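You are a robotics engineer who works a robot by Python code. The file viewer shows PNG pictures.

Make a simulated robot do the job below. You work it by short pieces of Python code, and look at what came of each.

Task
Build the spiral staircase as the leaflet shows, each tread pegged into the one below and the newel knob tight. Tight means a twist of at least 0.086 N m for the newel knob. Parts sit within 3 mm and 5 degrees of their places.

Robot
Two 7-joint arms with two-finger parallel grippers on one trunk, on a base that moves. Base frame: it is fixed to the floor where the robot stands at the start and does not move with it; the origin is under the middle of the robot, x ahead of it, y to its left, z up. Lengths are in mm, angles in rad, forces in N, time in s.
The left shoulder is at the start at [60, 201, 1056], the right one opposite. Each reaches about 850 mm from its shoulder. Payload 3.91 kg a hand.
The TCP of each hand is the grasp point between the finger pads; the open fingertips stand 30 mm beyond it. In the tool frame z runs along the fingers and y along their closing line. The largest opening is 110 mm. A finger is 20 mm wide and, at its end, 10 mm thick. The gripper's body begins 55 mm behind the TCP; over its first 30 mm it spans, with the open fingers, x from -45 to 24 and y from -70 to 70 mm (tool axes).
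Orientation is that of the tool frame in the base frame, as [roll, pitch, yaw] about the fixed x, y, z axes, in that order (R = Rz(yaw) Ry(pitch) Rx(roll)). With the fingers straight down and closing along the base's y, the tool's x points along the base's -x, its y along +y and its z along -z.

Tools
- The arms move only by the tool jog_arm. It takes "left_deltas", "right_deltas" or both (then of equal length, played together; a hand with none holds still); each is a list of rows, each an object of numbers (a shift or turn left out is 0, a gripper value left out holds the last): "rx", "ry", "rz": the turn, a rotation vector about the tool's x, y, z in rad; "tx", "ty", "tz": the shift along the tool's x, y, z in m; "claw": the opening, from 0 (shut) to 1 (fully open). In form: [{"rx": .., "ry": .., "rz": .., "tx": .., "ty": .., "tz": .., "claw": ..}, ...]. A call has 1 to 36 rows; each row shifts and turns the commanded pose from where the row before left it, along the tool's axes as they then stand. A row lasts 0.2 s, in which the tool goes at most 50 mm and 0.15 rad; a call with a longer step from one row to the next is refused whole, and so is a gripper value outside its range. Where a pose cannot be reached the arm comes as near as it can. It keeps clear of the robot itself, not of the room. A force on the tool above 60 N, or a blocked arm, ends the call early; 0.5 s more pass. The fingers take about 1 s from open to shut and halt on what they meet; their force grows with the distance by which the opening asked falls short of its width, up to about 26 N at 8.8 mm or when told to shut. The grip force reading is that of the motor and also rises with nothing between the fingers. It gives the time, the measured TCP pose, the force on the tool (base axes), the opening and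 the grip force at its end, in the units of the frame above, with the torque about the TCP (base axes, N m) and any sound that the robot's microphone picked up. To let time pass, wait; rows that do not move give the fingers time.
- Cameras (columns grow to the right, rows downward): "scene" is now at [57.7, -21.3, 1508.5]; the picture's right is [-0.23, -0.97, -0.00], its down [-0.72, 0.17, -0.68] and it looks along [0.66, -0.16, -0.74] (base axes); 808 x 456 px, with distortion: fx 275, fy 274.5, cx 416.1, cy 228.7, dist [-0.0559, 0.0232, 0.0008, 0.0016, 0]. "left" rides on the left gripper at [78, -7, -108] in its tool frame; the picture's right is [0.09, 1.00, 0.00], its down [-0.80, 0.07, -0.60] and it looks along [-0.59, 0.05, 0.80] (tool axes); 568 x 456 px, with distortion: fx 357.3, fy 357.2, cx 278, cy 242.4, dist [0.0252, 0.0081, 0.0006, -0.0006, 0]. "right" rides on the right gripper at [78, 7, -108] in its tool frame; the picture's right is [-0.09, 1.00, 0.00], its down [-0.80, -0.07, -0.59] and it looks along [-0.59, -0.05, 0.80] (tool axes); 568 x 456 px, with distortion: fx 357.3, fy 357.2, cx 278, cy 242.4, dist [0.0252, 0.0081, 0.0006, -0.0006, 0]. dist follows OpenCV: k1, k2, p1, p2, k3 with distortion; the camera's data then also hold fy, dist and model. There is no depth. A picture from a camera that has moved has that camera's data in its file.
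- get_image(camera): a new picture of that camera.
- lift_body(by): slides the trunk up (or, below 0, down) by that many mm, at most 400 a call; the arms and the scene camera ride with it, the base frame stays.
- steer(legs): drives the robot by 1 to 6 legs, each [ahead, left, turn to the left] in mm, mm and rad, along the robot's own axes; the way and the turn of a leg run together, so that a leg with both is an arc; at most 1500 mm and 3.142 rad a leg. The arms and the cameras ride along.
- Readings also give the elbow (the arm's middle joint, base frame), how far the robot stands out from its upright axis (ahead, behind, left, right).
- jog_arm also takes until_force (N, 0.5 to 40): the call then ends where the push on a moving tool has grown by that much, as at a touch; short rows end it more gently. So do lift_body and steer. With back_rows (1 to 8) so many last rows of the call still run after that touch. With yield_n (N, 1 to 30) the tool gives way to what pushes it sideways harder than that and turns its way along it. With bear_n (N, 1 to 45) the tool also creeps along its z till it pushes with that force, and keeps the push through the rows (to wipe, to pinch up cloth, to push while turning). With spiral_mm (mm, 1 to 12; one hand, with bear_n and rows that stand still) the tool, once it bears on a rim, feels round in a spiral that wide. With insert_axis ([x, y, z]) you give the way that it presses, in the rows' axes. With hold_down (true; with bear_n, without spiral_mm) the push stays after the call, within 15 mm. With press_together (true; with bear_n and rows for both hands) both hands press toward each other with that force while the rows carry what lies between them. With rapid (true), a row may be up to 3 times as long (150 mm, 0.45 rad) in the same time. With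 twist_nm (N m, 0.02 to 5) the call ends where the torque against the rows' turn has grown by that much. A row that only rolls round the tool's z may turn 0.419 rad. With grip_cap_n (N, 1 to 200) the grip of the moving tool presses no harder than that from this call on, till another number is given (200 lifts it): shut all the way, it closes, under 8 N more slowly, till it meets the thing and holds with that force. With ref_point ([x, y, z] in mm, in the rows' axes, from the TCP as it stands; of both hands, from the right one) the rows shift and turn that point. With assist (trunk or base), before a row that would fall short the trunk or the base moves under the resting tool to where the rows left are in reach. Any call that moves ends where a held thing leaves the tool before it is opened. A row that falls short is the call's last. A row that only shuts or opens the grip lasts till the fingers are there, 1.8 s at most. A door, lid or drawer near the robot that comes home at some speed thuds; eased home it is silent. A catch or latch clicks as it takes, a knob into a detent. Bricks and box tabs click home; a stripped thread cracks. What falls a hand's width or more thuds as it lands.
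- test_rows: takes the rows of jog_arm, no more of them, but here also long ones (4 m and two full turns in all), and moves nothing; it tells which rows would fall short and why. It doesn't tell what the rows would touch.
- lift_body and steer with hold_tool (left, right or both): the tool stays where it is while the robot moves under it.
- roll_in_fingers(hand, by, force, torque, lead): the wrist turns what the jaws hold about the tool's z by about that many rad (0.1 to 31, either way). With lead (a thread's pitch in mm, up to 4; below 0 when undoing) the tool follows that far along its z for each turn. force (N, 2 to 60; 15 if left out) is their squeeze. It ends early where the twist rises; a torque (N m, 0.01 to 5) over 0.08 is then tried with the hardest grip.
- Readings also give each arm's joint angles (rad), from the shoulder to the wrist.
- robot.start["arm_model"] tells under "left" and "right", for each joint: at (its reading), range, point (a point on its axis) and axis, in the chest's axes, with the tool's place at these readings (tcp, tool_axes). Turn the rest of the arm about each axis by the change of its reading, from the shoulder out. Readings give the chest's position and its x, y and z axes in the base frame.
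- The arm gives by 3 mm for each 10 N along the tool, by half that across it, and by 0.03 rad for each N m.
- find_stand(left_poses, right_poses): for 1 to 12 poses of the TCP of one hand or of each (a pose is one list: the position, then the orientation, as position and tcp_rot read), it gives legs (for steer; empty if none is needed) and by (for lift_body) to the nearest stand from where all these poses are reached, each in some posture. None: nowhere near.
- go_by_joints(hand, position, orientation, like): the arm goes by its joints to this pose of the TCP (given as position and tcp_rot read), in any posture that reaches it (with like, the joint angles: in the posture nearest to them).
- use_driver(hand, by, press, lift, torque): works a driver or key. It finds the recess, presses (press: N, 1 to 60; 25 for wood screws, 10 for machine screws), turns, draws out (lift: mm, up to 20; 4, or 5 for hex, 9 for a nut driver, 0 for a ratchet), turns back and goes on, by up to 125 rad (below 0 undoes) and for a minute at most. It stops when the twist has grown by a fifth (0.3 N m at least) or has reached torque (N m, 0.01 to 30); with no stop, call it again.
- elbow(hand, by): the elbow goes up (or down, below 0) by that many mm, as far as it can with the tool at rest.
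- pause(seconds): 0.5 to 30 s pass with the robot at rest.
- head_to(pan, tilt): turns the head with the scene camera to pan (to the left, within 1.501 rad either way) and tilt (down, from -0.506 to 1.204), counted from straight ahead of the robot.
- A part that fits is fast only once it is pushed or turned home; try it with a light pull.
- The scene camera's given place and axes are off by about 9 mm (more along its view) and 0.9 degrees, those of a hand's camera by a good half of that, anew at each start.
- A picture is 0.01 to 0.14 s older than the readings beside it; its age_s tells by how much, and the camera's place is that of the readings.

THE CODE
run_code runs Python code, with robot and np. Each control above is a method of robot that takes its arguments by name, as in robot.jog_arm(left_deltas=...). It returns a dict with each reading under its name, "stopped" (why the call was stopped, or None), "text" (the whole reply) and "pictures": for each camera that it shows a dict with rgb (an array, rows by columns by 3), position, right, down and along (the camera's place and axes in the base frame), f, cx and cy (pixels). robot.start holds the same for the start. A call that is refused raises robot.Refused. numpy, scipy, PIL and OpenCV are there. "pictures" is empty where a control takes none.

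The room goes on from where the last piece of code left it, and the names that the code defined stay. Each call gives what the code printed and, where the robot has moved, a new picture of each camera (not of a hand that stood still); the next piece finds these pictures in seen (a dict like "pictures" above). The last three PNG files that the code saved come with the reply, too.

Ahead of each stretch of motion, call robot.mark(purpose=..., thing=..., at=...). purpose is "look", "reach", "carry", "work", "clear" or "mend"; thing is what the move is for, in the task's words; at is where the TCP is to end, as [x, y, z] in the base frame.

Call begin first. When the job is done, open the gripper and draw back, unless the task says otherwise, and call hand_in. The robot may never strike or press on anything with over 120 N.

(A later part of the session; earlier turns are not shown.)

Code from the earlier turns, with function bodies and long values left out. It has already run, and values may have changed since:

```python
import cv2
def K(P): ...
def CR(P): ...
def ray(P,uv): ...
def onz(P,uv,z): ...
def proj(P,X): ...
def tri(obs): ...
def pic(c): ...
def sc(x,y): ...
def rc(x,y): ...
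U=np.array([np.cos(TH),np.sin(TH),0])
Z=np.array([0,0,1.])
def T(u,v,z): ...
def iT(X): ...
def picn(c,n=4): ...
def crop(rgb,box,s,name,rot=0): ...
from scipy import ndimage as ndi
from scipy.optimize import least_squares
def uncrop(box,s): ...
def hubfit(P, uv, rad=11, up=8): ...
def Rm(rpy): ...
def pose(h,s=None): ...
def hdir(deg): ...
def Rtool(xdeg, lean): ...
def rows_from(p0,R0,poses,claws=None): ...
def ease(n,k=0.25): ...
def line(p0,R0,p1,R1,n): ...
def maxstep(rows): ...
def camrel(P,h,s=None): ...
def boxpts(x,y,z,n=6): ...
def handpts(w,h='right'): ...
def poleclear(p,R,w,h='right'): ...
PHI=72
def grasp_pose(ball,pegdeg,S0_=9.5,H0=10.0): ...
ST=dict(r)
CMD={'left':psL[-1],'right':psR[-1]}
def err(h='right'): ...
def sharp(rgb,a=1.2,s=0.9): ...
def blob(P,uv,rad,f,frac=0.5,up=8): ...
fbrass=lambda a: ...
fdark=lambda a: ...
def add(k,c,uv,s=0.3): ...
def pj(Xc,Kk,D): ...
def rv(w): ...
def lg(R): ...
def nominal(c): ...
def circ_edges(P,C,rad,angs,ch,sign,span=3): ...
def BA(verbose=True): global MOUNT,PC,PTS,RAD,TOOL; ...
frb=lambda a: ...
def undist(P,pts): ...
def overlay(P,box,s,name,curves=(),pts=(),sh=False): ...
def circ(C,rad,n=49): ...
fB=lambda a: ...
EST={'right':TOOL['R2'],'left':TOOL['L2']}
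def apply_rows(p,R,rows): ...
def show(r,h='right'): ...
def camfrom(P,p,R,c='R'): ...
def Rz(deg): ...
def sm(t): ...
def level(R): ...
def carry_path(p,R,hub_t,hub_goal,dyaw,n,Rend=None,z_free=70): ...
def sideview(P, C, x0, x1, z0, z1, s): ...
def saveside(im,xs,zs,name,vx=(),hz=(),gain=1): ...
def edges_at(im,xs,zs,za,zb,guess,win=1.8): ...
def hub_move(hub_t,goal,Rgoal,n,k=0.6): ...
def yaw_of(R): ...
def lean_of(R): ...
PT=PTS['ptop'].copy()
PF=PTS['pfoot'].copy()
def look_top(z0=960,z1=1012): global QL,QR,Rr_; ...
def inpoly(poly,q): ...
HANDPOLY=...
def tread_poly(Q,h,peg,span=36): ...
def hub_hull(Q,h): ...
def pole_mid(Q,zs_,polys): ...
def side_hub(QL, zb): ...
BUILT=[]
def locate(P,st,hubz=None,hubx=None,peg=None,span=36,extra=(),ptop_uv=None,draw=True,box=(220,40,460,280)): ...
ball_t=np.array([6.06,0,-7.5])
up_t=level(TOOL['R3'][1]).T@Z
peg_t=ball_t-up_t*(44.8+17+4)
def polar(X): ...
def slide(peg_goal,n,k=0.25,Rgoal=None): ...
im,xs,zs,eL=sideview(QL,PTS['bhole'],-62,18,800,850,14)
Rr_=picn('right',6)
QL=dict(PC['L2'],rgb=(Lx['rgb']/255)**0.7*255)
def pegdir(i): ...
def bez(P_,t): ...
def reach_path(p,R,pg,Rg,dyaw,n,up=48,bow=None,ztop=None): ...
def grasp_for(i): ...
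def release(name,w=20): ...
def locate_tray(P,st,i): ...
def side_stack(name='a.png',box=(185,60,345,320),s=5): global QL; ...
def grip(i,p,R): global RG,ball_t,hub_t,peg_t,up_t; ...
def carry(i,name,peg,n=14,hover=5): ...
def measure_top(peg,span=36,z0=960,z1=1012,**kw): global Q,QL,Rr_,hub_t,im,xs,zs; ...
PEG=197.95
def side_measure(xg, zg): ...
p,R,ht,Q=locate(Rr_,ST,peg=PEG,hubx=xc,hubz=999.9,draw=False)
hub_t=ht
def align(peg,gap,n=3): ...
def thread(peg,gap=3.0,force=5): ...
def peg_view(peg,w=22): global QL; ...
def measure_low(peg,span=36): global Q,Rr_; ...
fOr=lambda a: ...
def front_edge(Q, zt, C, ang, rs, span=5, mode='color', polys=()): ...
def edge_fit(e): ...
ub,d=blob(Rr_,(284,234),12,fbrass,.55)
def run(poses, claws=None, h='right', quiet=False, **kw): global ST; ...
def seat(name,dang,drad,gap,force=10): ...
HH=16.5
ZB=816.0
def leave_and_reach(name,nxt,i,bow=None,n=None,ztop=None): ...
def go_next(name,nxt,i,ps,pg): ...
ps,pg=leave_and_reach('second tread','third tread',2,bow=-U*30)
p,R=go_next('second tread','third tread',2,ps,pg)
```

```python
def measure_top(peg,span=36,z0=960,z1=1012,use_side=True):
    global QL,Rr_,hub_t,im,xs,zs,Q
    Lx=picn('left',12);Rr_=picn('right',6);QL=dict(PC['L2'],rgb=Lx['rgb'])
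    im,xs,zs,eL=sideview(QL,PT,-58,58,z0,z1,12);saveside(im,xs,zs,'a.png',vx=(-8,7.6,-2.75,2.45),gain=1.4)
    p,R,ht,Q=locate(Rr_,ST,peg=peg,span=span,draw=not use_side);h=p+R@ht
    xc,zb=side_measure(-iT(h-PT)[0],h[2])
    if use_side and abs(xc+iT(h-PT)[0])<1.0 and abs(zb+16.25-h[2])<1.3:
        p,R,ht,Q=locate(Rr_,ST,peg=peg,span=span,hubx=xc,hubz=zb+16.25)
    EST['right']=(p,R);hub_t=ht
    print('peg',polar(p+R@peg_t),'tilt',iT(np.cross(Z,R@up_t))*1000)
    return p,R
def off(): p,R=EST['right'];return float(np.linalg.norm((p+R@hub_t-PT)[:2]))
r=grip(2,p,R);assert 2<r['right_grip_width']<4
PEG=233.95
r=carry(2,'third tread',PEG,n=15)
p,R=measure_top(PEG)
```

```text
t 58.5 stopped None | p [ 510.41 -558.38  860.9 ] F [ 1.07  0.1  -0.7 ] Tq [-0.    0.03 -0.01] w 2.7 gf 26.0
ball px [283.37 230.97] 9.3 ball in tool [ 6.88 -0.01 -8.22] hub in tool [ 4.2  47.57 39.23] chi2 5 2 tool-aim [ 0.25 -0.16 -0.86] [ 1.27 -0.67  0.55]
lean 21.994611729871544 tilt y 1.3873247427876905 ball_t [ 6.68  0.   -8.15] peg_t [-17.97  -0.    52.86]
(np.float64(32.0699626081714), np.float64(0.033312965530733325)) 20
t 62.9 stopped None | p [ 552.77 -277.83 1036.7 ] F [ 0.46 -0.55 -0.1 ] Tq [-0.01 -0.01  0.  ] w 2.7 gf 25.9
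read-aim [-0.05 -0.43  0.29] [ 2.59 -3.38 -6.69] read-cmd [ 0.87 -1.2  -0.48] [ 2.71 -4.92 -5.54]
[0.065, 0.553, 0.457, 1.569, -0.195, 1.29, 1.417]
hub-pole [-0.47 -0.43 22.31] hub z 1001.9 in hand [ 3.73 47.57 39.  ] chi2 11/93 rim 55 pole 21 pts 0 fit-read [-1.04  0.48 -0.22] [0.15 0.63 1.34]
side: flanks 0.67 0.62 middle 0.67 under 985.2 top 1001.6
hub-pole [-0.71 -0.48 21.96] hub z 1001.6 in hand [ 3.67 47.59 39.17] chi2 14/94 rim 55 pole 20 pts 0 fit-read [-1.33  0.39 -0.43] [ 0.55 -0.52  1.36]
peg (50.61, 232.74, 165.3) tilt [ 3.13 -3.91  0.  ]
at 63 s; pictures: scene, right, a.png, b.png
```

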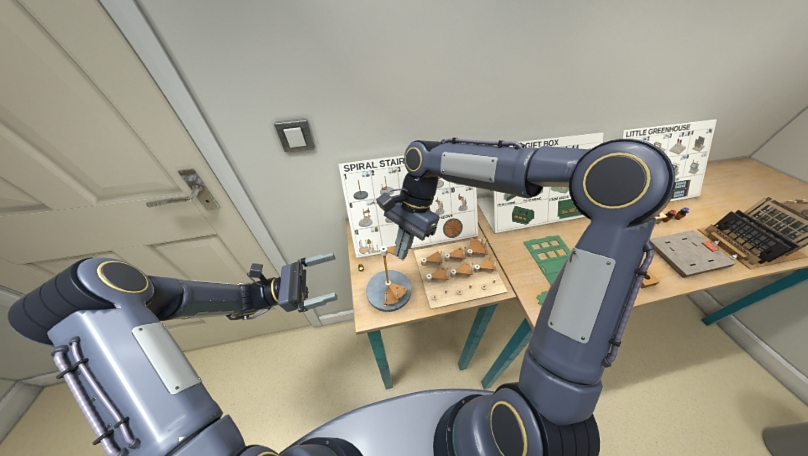

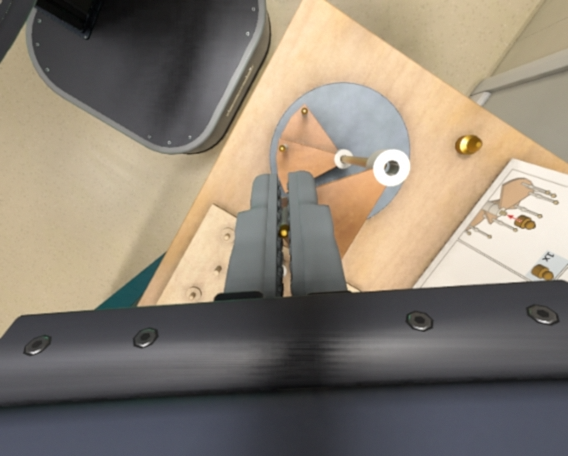

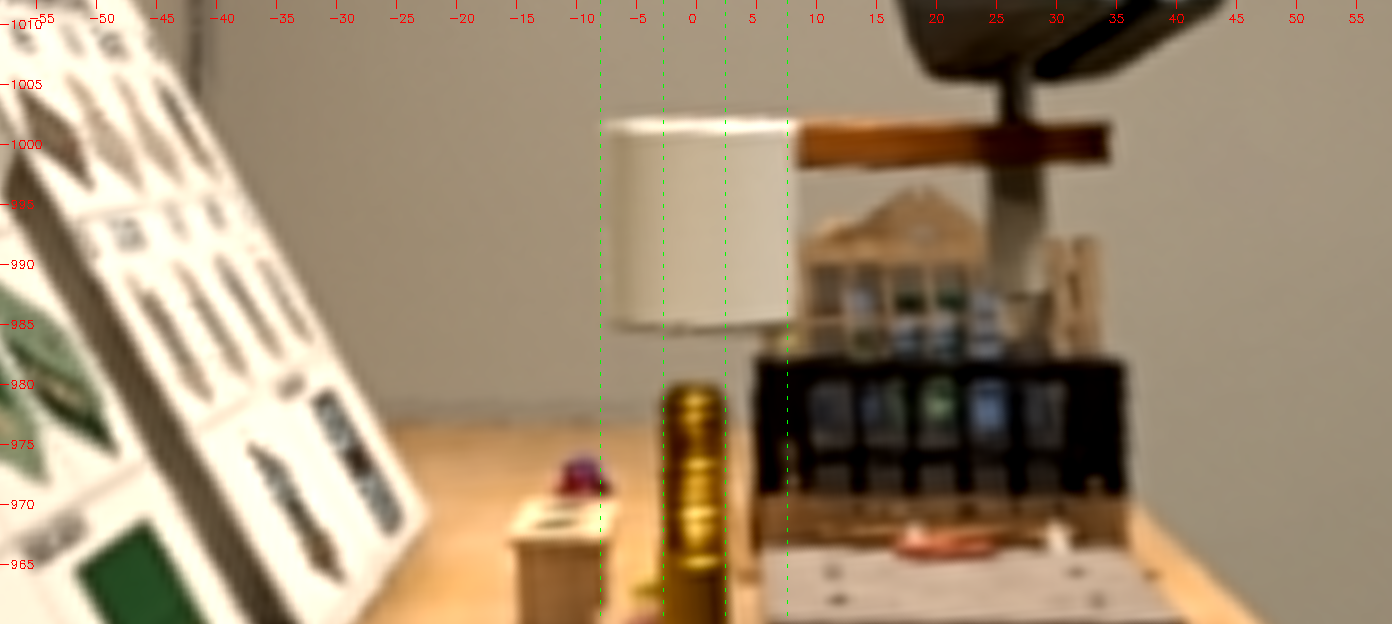

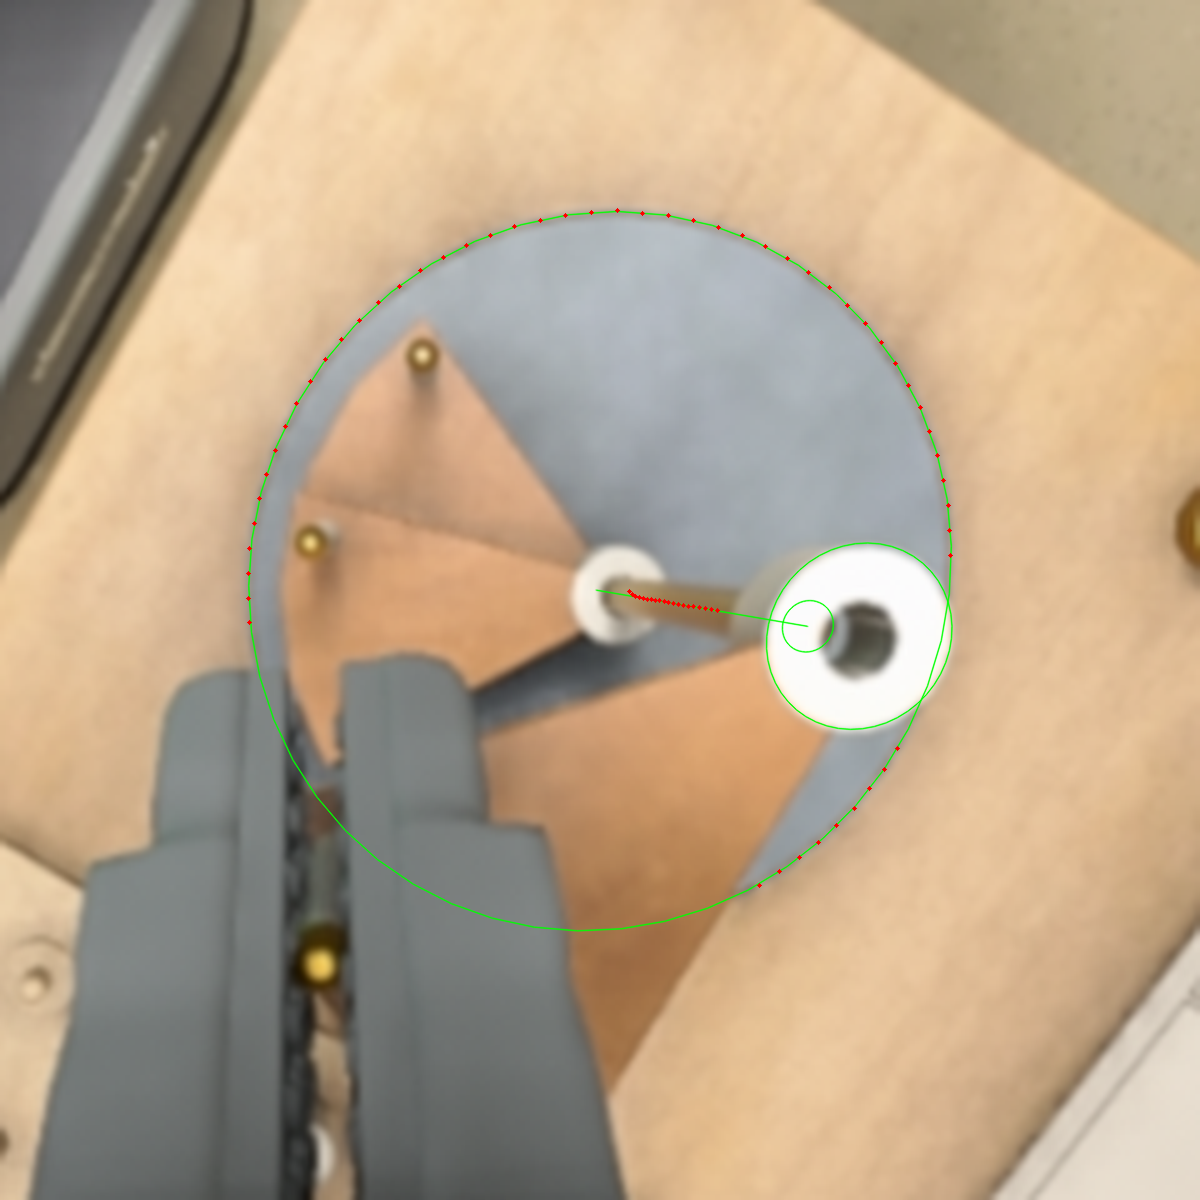

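```python
def lower_angle(Q,verbose=True):
    hh,a=BUILT[-1]
    e=front_edge(Q,hh[2]-.5,PF,a-6.3,np.arange(16,55,2.),span=7,mode='grad',polys=[HANDPOLY]);c,sd=edge_fit(e);o=np.polyval(c,[0,50])-[-1.5,-.05]
    b=PF+hdir(a+2)*50.3;b[2]=hh[2]+44.8;ub,d=blob(Q,proj(Q,b)[0],int(6+700/np.linalg.norm(b-Q['position'])),fbrass,.55)
    ang=a+np.degrees(o[1]/50)
    if verbose: print('lower edge offs',o,'sd %.2f'%sd,'-> angle %.2f'%ang,'ball',polar(onz(Q,ub,b[2])))
    return ang
lower_angle(Q)
r=align(PEG+0.8,1.5);show(r)
p,R=measure_top(PEG);lower_angle(Q);print(off())
```

```text
lower edge offs [-0.26  1.99] sd 0.10 -> angle 200.23 ball (52.41, 201.67, 78.6)
t 63.7 stopped None | p [ 553.3  -277.47 1033.3 ] F [ 0.08  0.29 -0.9 ] Tq [-0.02 -0.   -0.02] w 2.7 gf 26.1
hub-pole [ 0.78  0.17 18.44] hub z 998.0 in hand [ 3.63 47.65 39.13] chi2 9/95 rim 57 pole 21 pts 0 fit-read [ 1.06  0.12 -0.08] [1.84 0.61 0.53]
side: flanks -0.73 -0.78 middle -0.73 under 981.7 top 998.2
hub-pole [ 0.61  0.14 18.45] hub z 998.1 in hand [ 3.65 47.63 39.12] chi2 10/97 rim 57 pole 21 pts 0 fit-read [ 0.89  0.08 -0.12] [ 1.99 -0.02  0.54]
peg (49.55, 235.34, 162.2) tilt [-5.27 -0.21  0.  ]
lower edge offs [-0.27  1.89] sd 0.08 -> angle 200.11 ball (52.33, 201.54, 78.6)
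0.6275238868900002
at 64 s; pictures: scene, a.png, b.png
```

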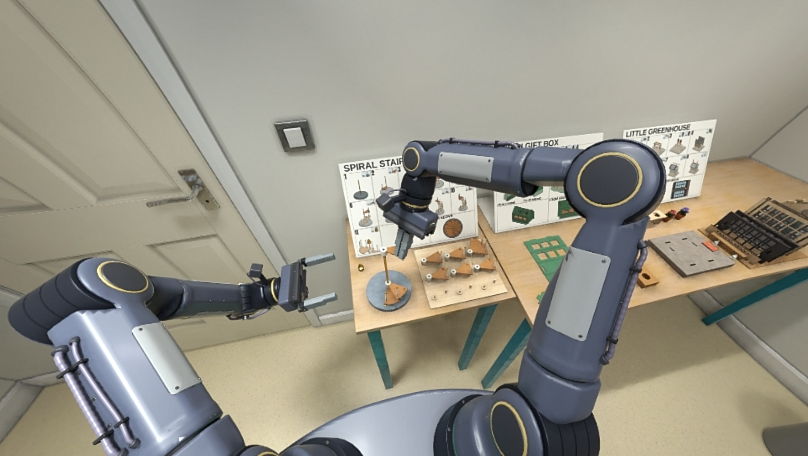

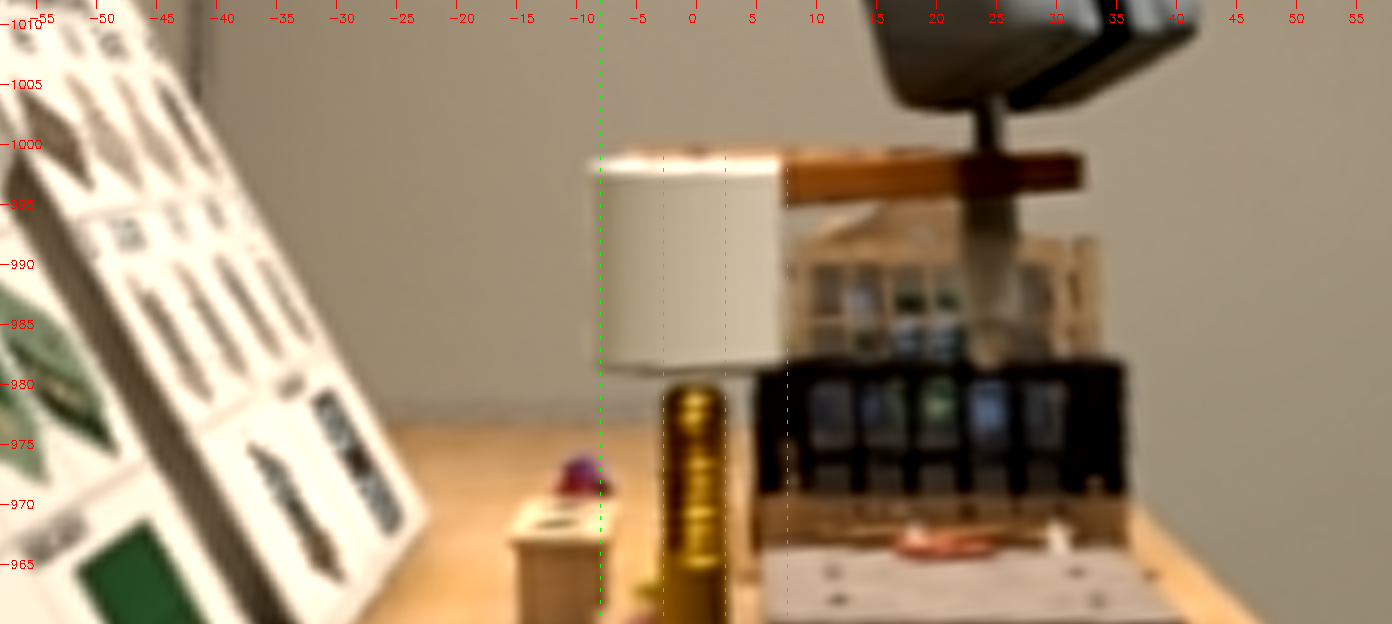

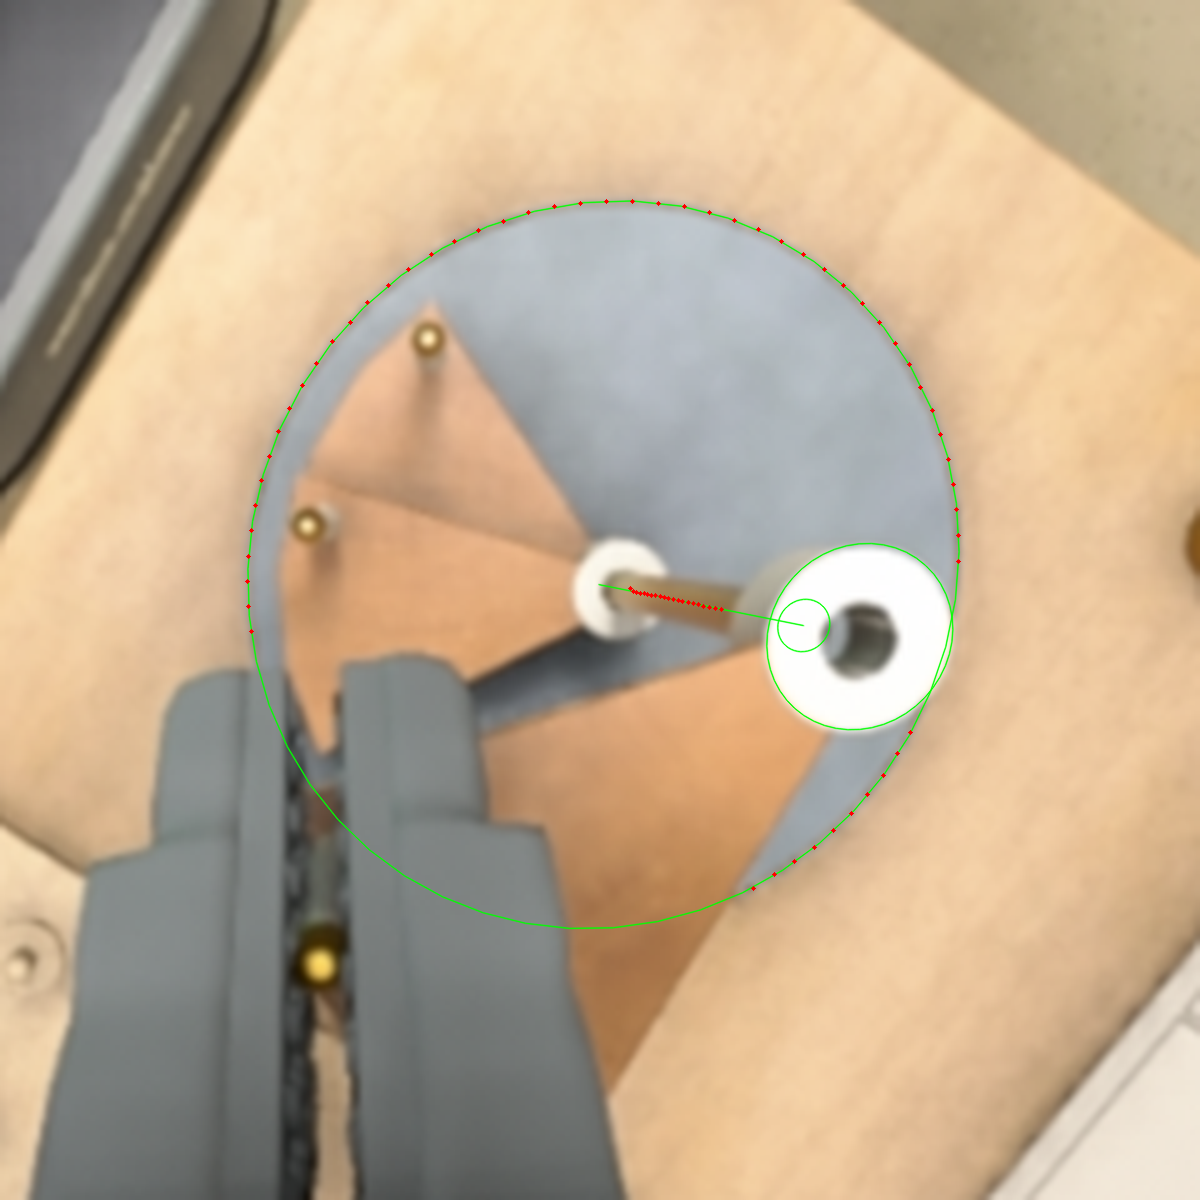

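```python
_hubfit=hubfit
def hub_arc(Q,h):
    nd=iT(h-Q['position']);a0=np.degrees(np.arctan2(nd[1],nd[0]))
    for span in(7,2.5):
        e=circ_edges(Q,h,7.9,a0+np.arange(35,326,6.),fB,-1,span);X=np.array([onz(Q,q,h[2])[:2] for q in e])
        s=least_squares(lambda c:np.hypot(*(X-c[:2]).T)-c[2],np.r_[h[:2],7.9],loss='cauchy',f_scale=.15);h=np.r_[s.x[:2],h[2]]
    return proj(Q,h)[0],s.x[2]
def measure_low(peg,span=36):
    global Rr_,Q,hubfit,hub_t,LOW
    Rr_=picn('right',6);p,R=pose('right');uvh,rad=hub_arc(camfrom(Rr_,p,R),p+R@hub_t)
    hubfit=lambda P,q,rad=11,up=8:((uvh,None) if rad==24 else _hubfit(P,q,rad,up))
    try: p,R,ht,Q=locate(Rr_,ST,peg=peg,span=span,draw=False)
    finally: hubfit=_hubfit
    EST['right']=(p,R);h=p+R@ht;gap=h[2]-HH-BUILT[-1][0][2]
    rod=polar(p+R@(ball_t-up_t*45));pg_=polar(p+R@peg_t)
    bz=(p+R@ball_t)[2];ub,d=blob(Rr_,proj(Q,p+R@ball_t)[0],12,fbrass,.55);bp=polar(onz(Q,ub,bz))
    e=front_edge(Q,h[2]-.5,PF,rod[1]-6.3,np.arange(11,33,1.5),span=6,mode='grad',polys=[HANDPOLY]);c,sd=edge_fit(e);o=np.polyval(c,[0,50])-[-1.5,-.05]
    print('rigid rod',rod,'peg',pg_,'ball',polar(p+R@ball_t),'| seen ball',bp,'edge offs',o,'sd %.2f'%sd,'-> rod angle %.2f'%(rod[1]+np.degrees(o[1]/50)),'| hub gap %.1f'%gap)
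    la=lower_angle(Q);LOW=dict(gap=gap,peg=pg_,rod=rod,edge=rod[1]+np.degrees(o[1]/50),hole=la+36,hub=h)
    hh=BUILT[-1][0]
    overlay(Q,(245,95,430,260),6,'b.png',[circ(h,7.9),np.array([hh+hdir(la-6.3)*r_+hdir(la+83.7)*(-1.5+r_*.029) for r_ in(12,56)])])
    peg_view(la+36);return p,R
def thread(peg,gap=3.0,force=5,rad=50.0):
    p,R=EST['right'];h=p+R@hub_t;c=(PT-h)*[1,1,0]*0.6;g0=h[2]-HH-PT[2]
    ds=[max(0.3,g0-0.8),g0+0.5,g0+1.8,g0+3.4,g0+5.5,g0+8.5,g0+12.5]
    ps=[(p+c-Z*d,R) for d in ds]
    d=iT(R@(peg_t-hub_t));da=(peg-np.degrees(np.arctan2(d[1],d[0]))+180)%360-180
    g=PF+hdir(peg)*rad;g[2]=BUILT[-1][0][2]+gap
    q=ps[-1][0];g1=q+R@peg_t;L=g1[2]-g[2];Rg=Rz(da)@R
    if L>6:
        n=min(27,max(2,int(np.ceil((L-3)/5))))
        for i in range(1,n+1):
            z=g1[2]-(L-3)*i/n;a=min(1,i/min(n,6));x=g1+(g-g1)*a;x[2]=z;Q_=Rz(da*a)@R;ps.append((x-Q_@peg_t,Q_))
        ps+=[(g+Z*1-Rg@peg_t,Rg),(g-Rg@peg_t,Rg)]
    else:
        ps=[a for a in ps if (a[0]+R@peg_t)[2]>g[2]+1]+[(g-Rg@peg_t,Rg)]
    return run(ps,until_force=force)
r=thread(236.1,gap=2.0,rad=50.2);p,R=measure_low(PEG)
```

```text
t 68.5 stopped stopped in row 21 (right hand): the force on the tool changed by as much as was asked; the commanded pose now lies on the row's line, as far along as the tool got | p [ 553.84 -278.46  957.3 ] F [ 0.24  2.22 -0.4 ] Tq [ 0.01 -0.01  0.02] w 2.7 gf 26.0
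["stopped in row 21 (right hand): the force on the tool changed by as much as was asked; the commanded pose now lies on the row's line, as far along as the tool got"]
read-aim [0. 0. 0.] [0. 0. 0.] read-cmd [0. 0. 0.] [ 4.28 -1.4   1.02]
hub-pole [ -0.25  -0.46 -57.79] hub z 921.8 in hand [ 3.18 47.67 38.87] chi2 28/94 rim 68 pole 9 pts 0 fit-read [ 0.07  0.13 -0.61] [-2.95 -2.76 -0.14]
rigid rod (50.33, 235.49, 106.5) peg (50.34, 235.51, 85.7) ball (50.31, 235.45, 151.5) | seen ball (50.4, 235.61, 151.5) edge offs [-0.06 -2.41] sd 0.30 -> rod angle 232.73 | hub gap 56.3
lower edge offs [-0.41  2.23] sd 0.08 -> angle 200.50 ball (52.05, 201.78, 78.6)
at 68 s; pictures: scene, right, b.png, a.png
```

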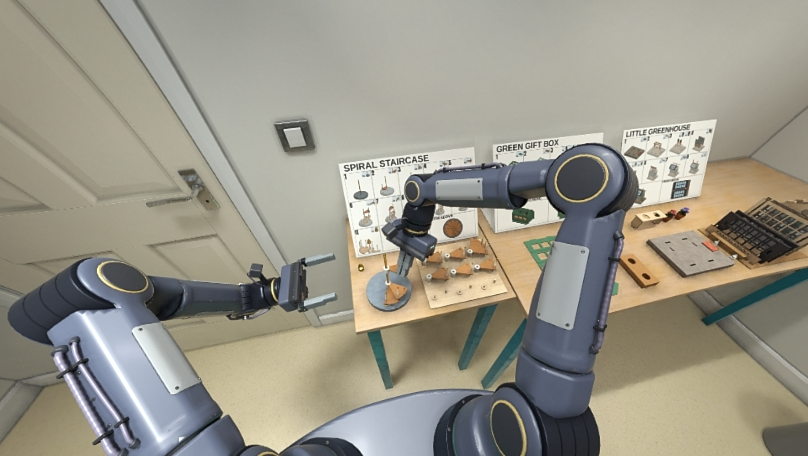

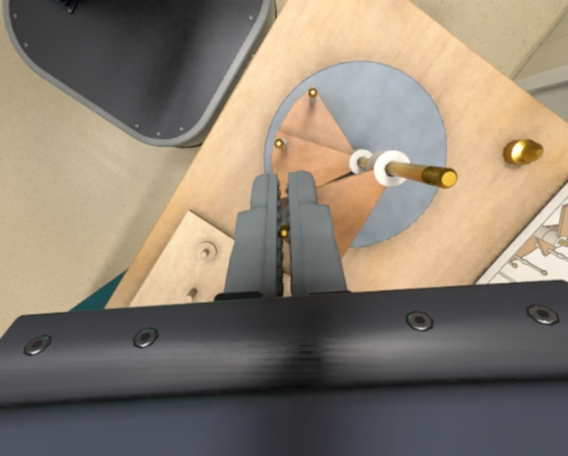

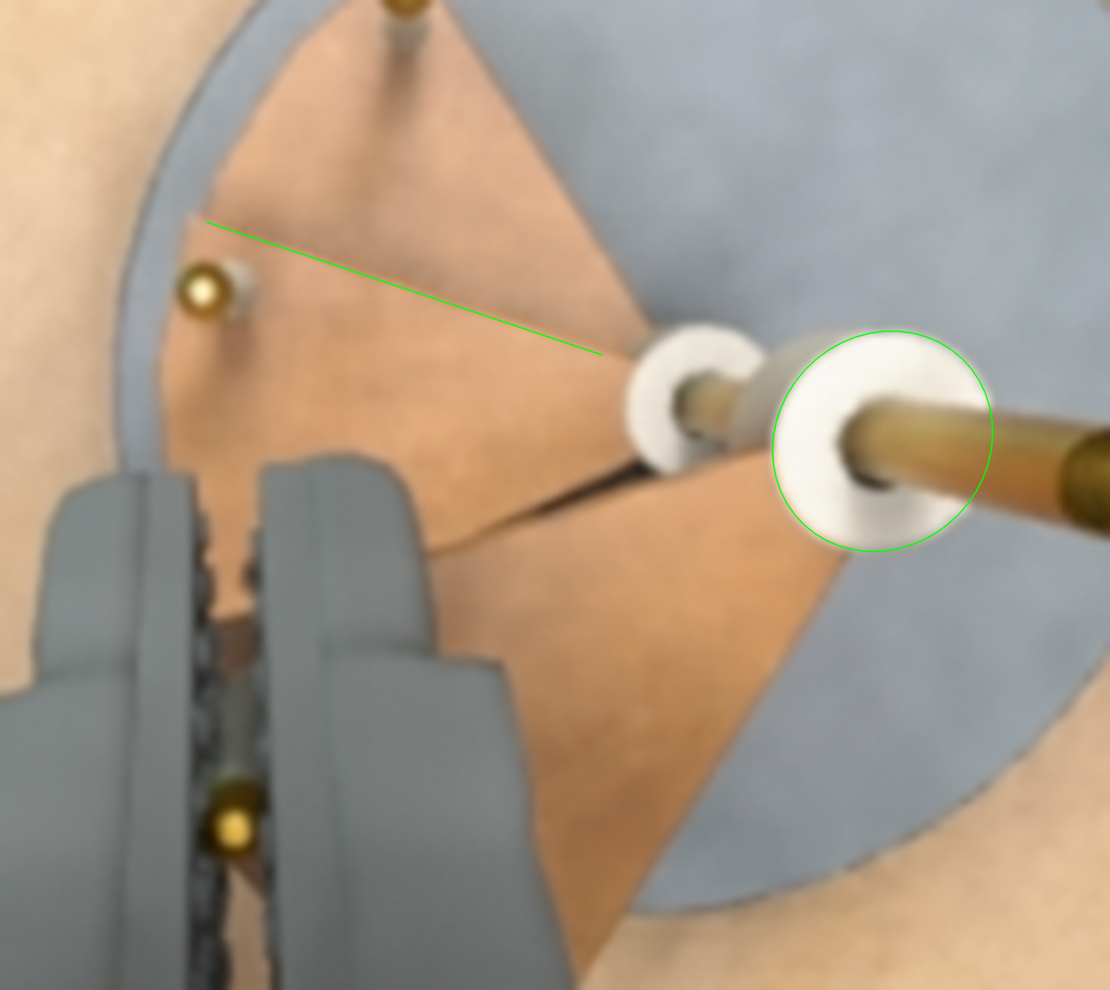

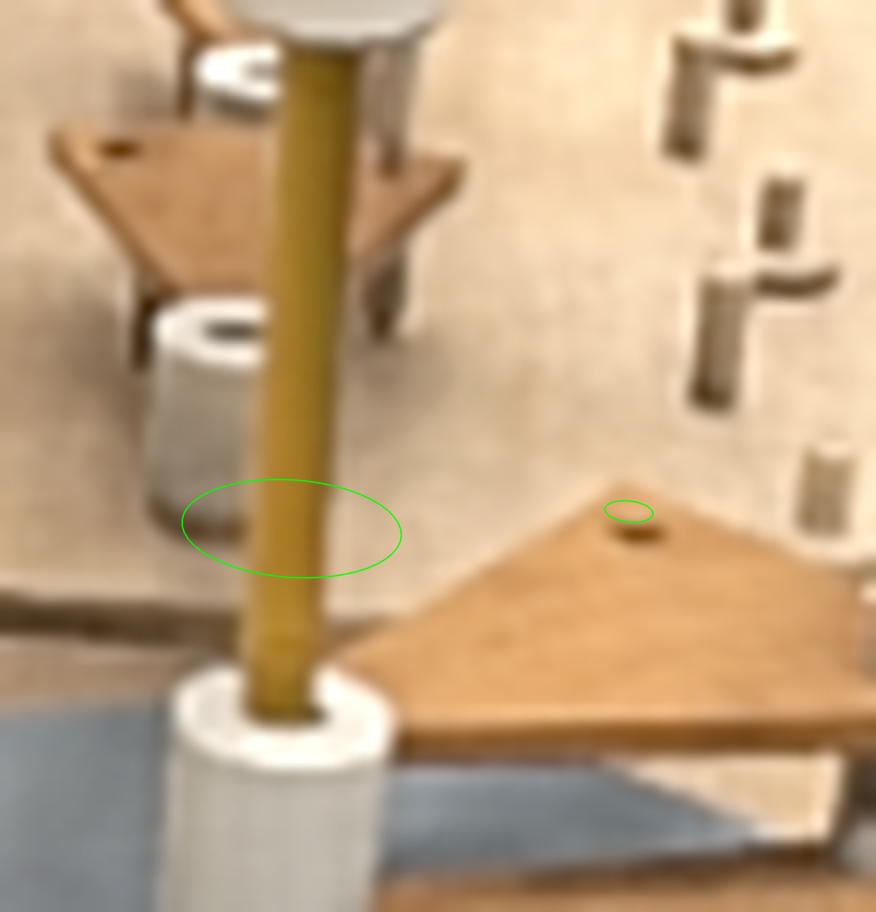

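```python
def hole_from_side(uv,rad=50.2):
    o,d=ray(QL,uv);o2=(o-PF)[:2];d2=d[:2];a=d2@d2;b=2*o2@d2;c=o2@o2-rad**2
    ts=[(-b+s*np.sqrt(b*b-4*a*c))/(2*a) for s in(-1,1)];return [polar(o+d*t) for t in ts]
H=PF+hdir(236.5)*50;H[2]=BUILT[-1][0][2];q=proj(QL,H)[0]
print(hole_from_side(blob(QL,q+[.7,1.8],4,fdark)[0]),BUILT[-1][0][2]-PF[2])
def slide_on(peg,rad,gap,force=7):
    p,R=EST['right'];g1=p+R@peg_t;g=PF+hdir(peg)*rad;g[2]=BUILT[-1][0][2]+gap;L=g1[2]-g[2]
    da=(peg-polar(g1)[1]+180)%360-180;n=max(2,int(np.ceil((L-3)/5)));ps=[]
    for z,a in [(g1[2]-1.5,.7)]+[(g1[2]-1.5-(L-4.5)*i/n,1) for i in range(1,n+1)]+[(g[2]+1,1),(g[2],1)]:
        x=g1+(g-g1)*a;x[2]=z;Q_=Rz(da*a)@R;ps.append((x-Q_@peg_t,Q_))
    return run(ps,until_force=force)
r=slide_on(235.9,49.7,2.0);p,R=measure_low(PEG)
```

```text
[(50.2, 114.8, 74.6), (50.2, 235.14, 32.0)] 33.78299449666497
t 71.3 stopped None | p [ 554.32 -277.87  910.1 ] F [0.14 2.25 0.7 ] Tq [ 0.13 -0.06 -0.01] w 2.7 gf 26.3
read-aim [-0.24  0.1   3.36] [-3.29  2.51 -0.17] read-cmd [-0.17  0.23  2.75] [-1.93 -1.65  0.72]
hub-pole [  -0.24   -0.41 -104.59] hub z 875.0 in hand [ 3.15 47.77 38.83] chi2 42/100 rim 67 pole 16 pts 0 fit-read [-0.17 -0.5  -0.06] [ 0.11 -1.46  0.28]
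rigid rod (50.36, 235.79, 59.9) peg (50.44, 235.83, 39.1) ball (50.2, 235.7, 104.9) | seen ball (50.29, 235.68, 104.9) edge offs [-0.63  0.4 ] sd 0.02 -> rod angle 236.25 | hub gap 9.5
lower edge offs [-0.34  2.13] sd 0.04 -> angle 200.39 ball (52.35, 201.43, 78.6)
at 71 s; pictures: scene, right, b.png, a.png
```

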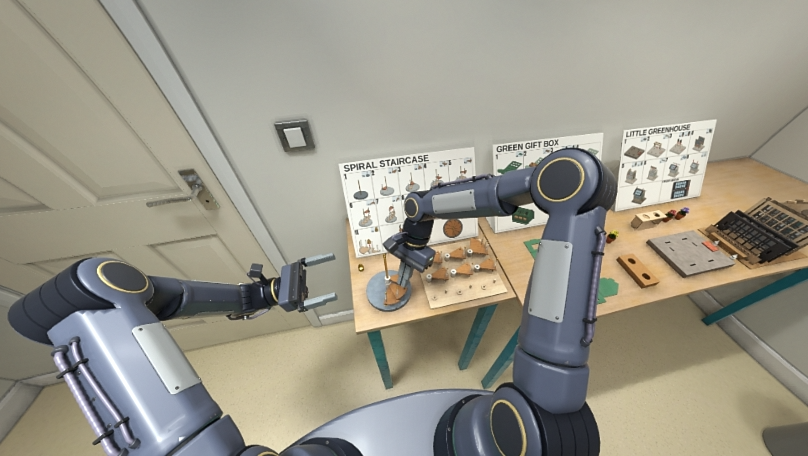

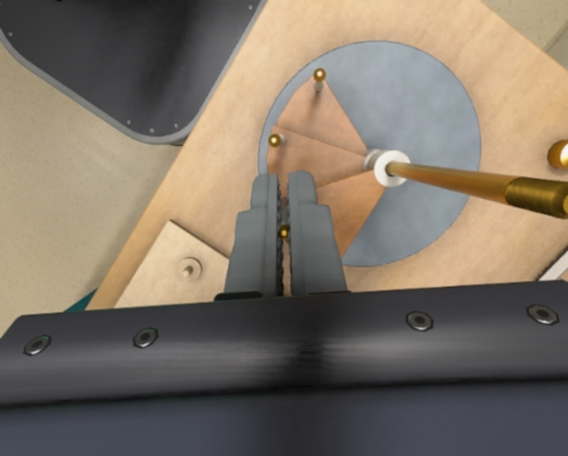

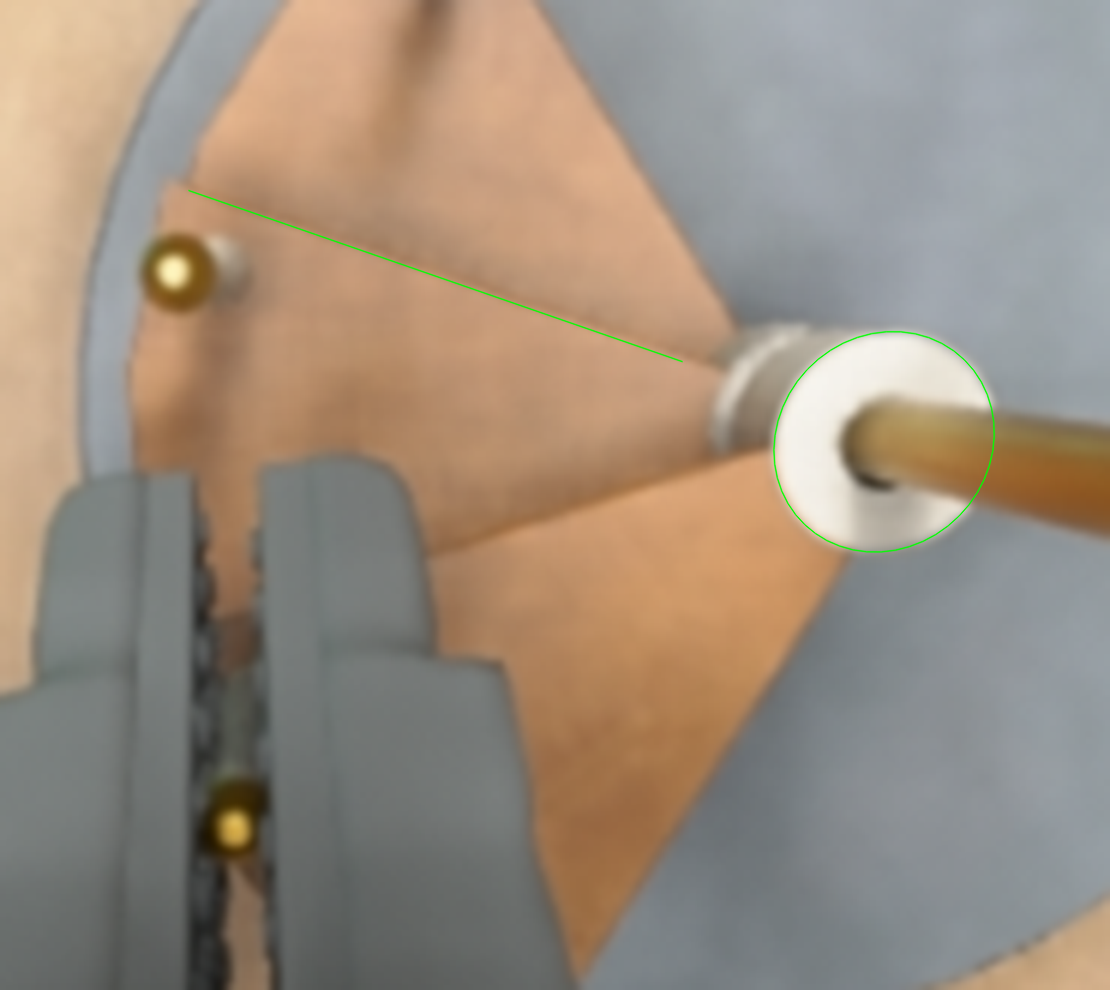

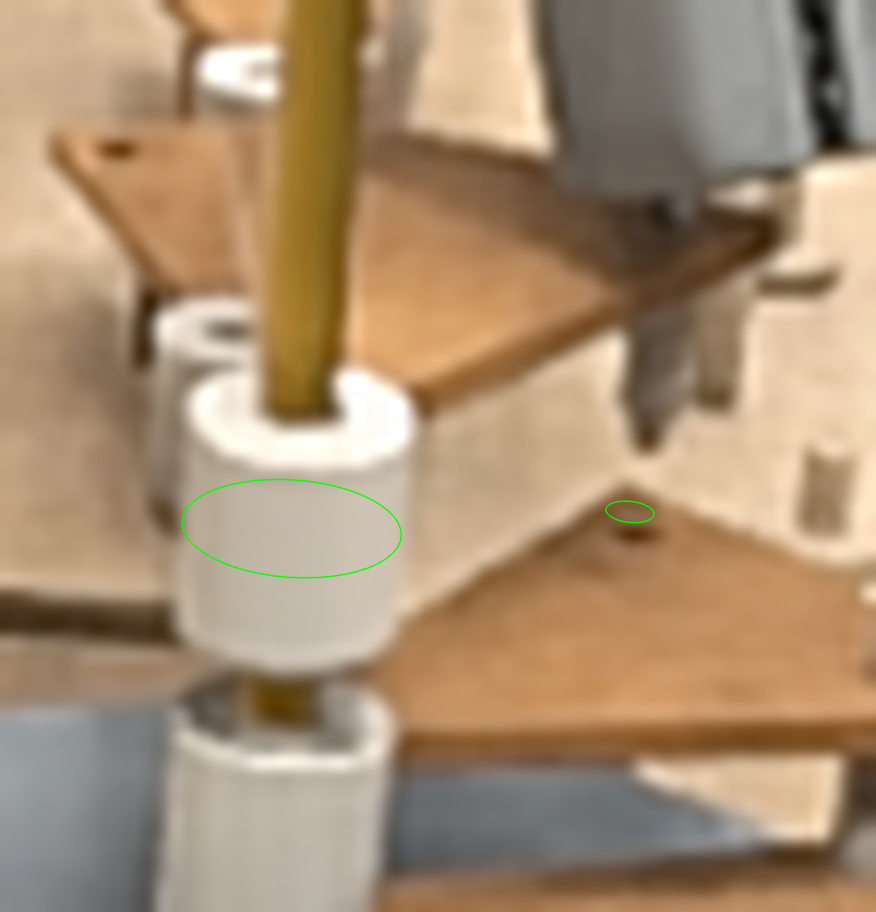

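```python
r=seat('third tread',0.3,-0.3,LOW['gap'])
p,R=measure_low(PEG)
```

```text
t 74.7 stopped stopped in row 14 (right hand): the force on the tool changed by as much as was asked; the commanded pose now lies on the row's line, as far along as the tool got | p [ 554.   -278.61  901.3 ] F [0.27 1.28 1.8 ] Tq [ 0.11 -0.08  0.  ] w 2.7 gf 26.9
["stopped in row 14 (right hand): the force on the tool changed by as much as was asked; the commanded pose now lies on the row's line, as far along as the tool got"]
sank by 8.7
hub-pole [  -0.05   -0.3  -112.41] hub z 867.2 in hand [ 3.37 47.75 38.94] chi2 57/101 rim 67 pole 17 pts 0 fit-read [ 0.5  -0.09  0.61] [-1.7  -1.07  0.02]
rigid rod (50.23, 236.32, 51.8) peg (50.17, 236.36, 31.0) ball (50.35, 236.23, 96.8) | seen ball (50.47, 236.21, 96.8) edge offs [-0.56  0.3 ] sd 0.03 -> rod angle 236.66 | hub gap 1.7
lower edge offs [-0.39  1.93] sd 0.04 -> angle 200.16 ball (50.97, 200.47, 78.6)
at 75 s; pictures: scene, right, b.png, a.png
```

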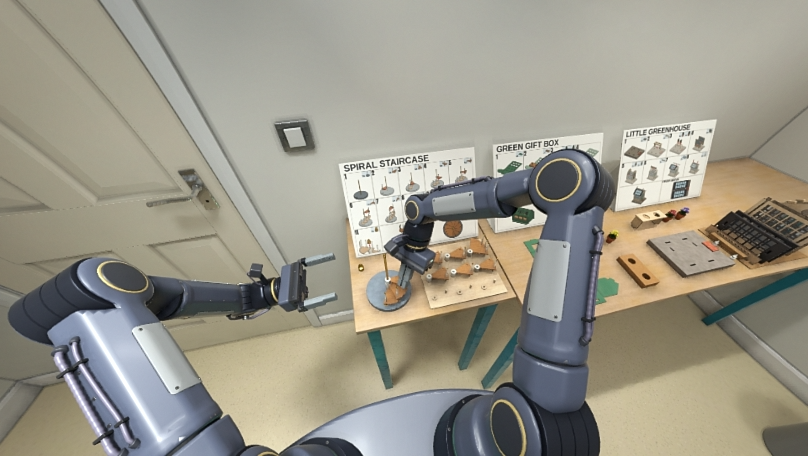

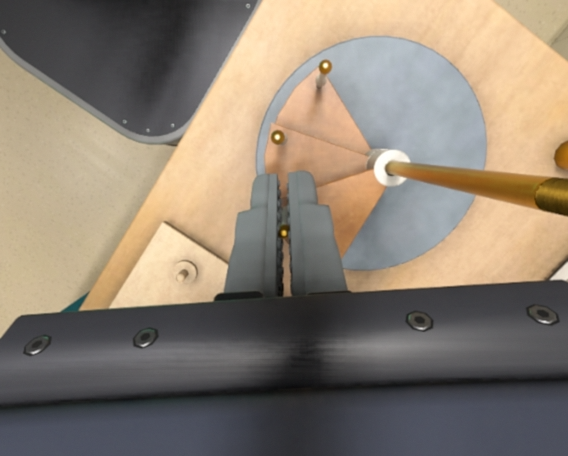

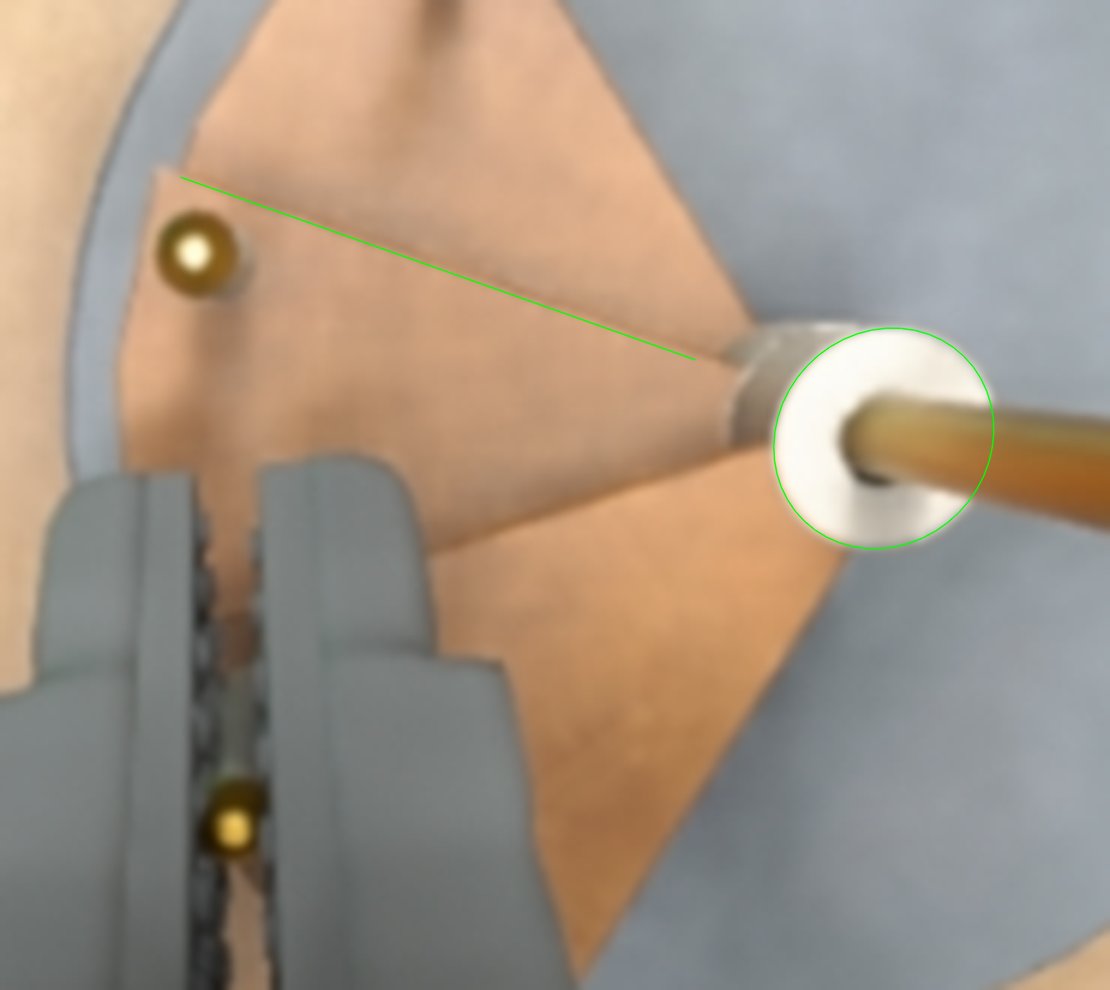

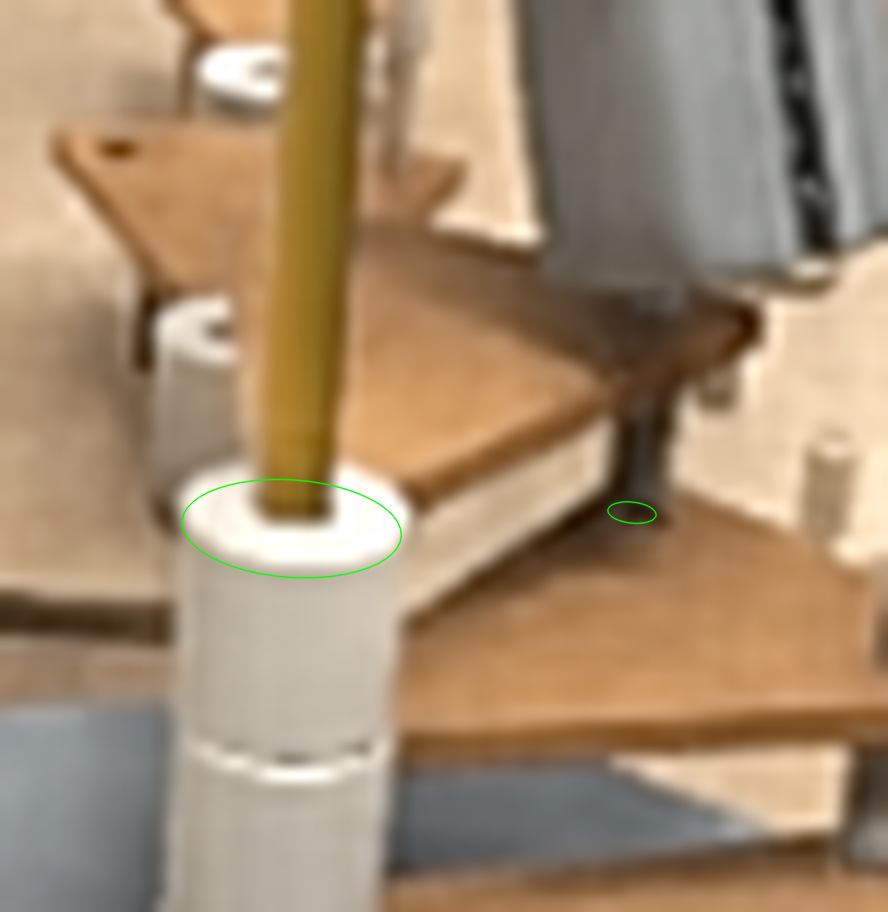

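```python
BUILT.append((np.r_[PF[:2],ZB+3*HH+.3],236.0))
ps,pg=leave_and_reach('third tread','fourth tread',5)
assert min(poleclear(q,Q,20) for q,Q in ps)>12
p,R=go_next('third tread','fourth tread',5,ps,pg)
```

```text
14.312545114908772 [20, 20, 22, 26, 41, 66, 99, 135, 168, 199, 228, 251, 267, 272, 272, 272, 272, 272] (np.float64(38.20149564705008), np.float64(0.025044434379567188))
t 79.3 stopped None | p [ 573.63 -560.29  860.4 ] F [-0.76 -0.09 -0.1 ] Tq [ 0.01 -0.03 -0.02] w 20.1 gf 0.0
read-aim [ 0.49 -1.86 -2.  ] [ 2.85 -3.31 -4.01] read-cmd [ 0.99 -1.95 -1.39] [ 2.85 -3.31 -4.01]
ball px [286.36 227.84] 12.1 ball in tool [ 7.9   0.91 -8.14] hub in tool [ 5.27 48.26 39.51] chi2 8 2 tool-aim [ 0.52 -1.46 -1.16] [ 3.92 -3.55 -2.4 ]
at 79 s; pictures: scene, right, a.png, b.png
```

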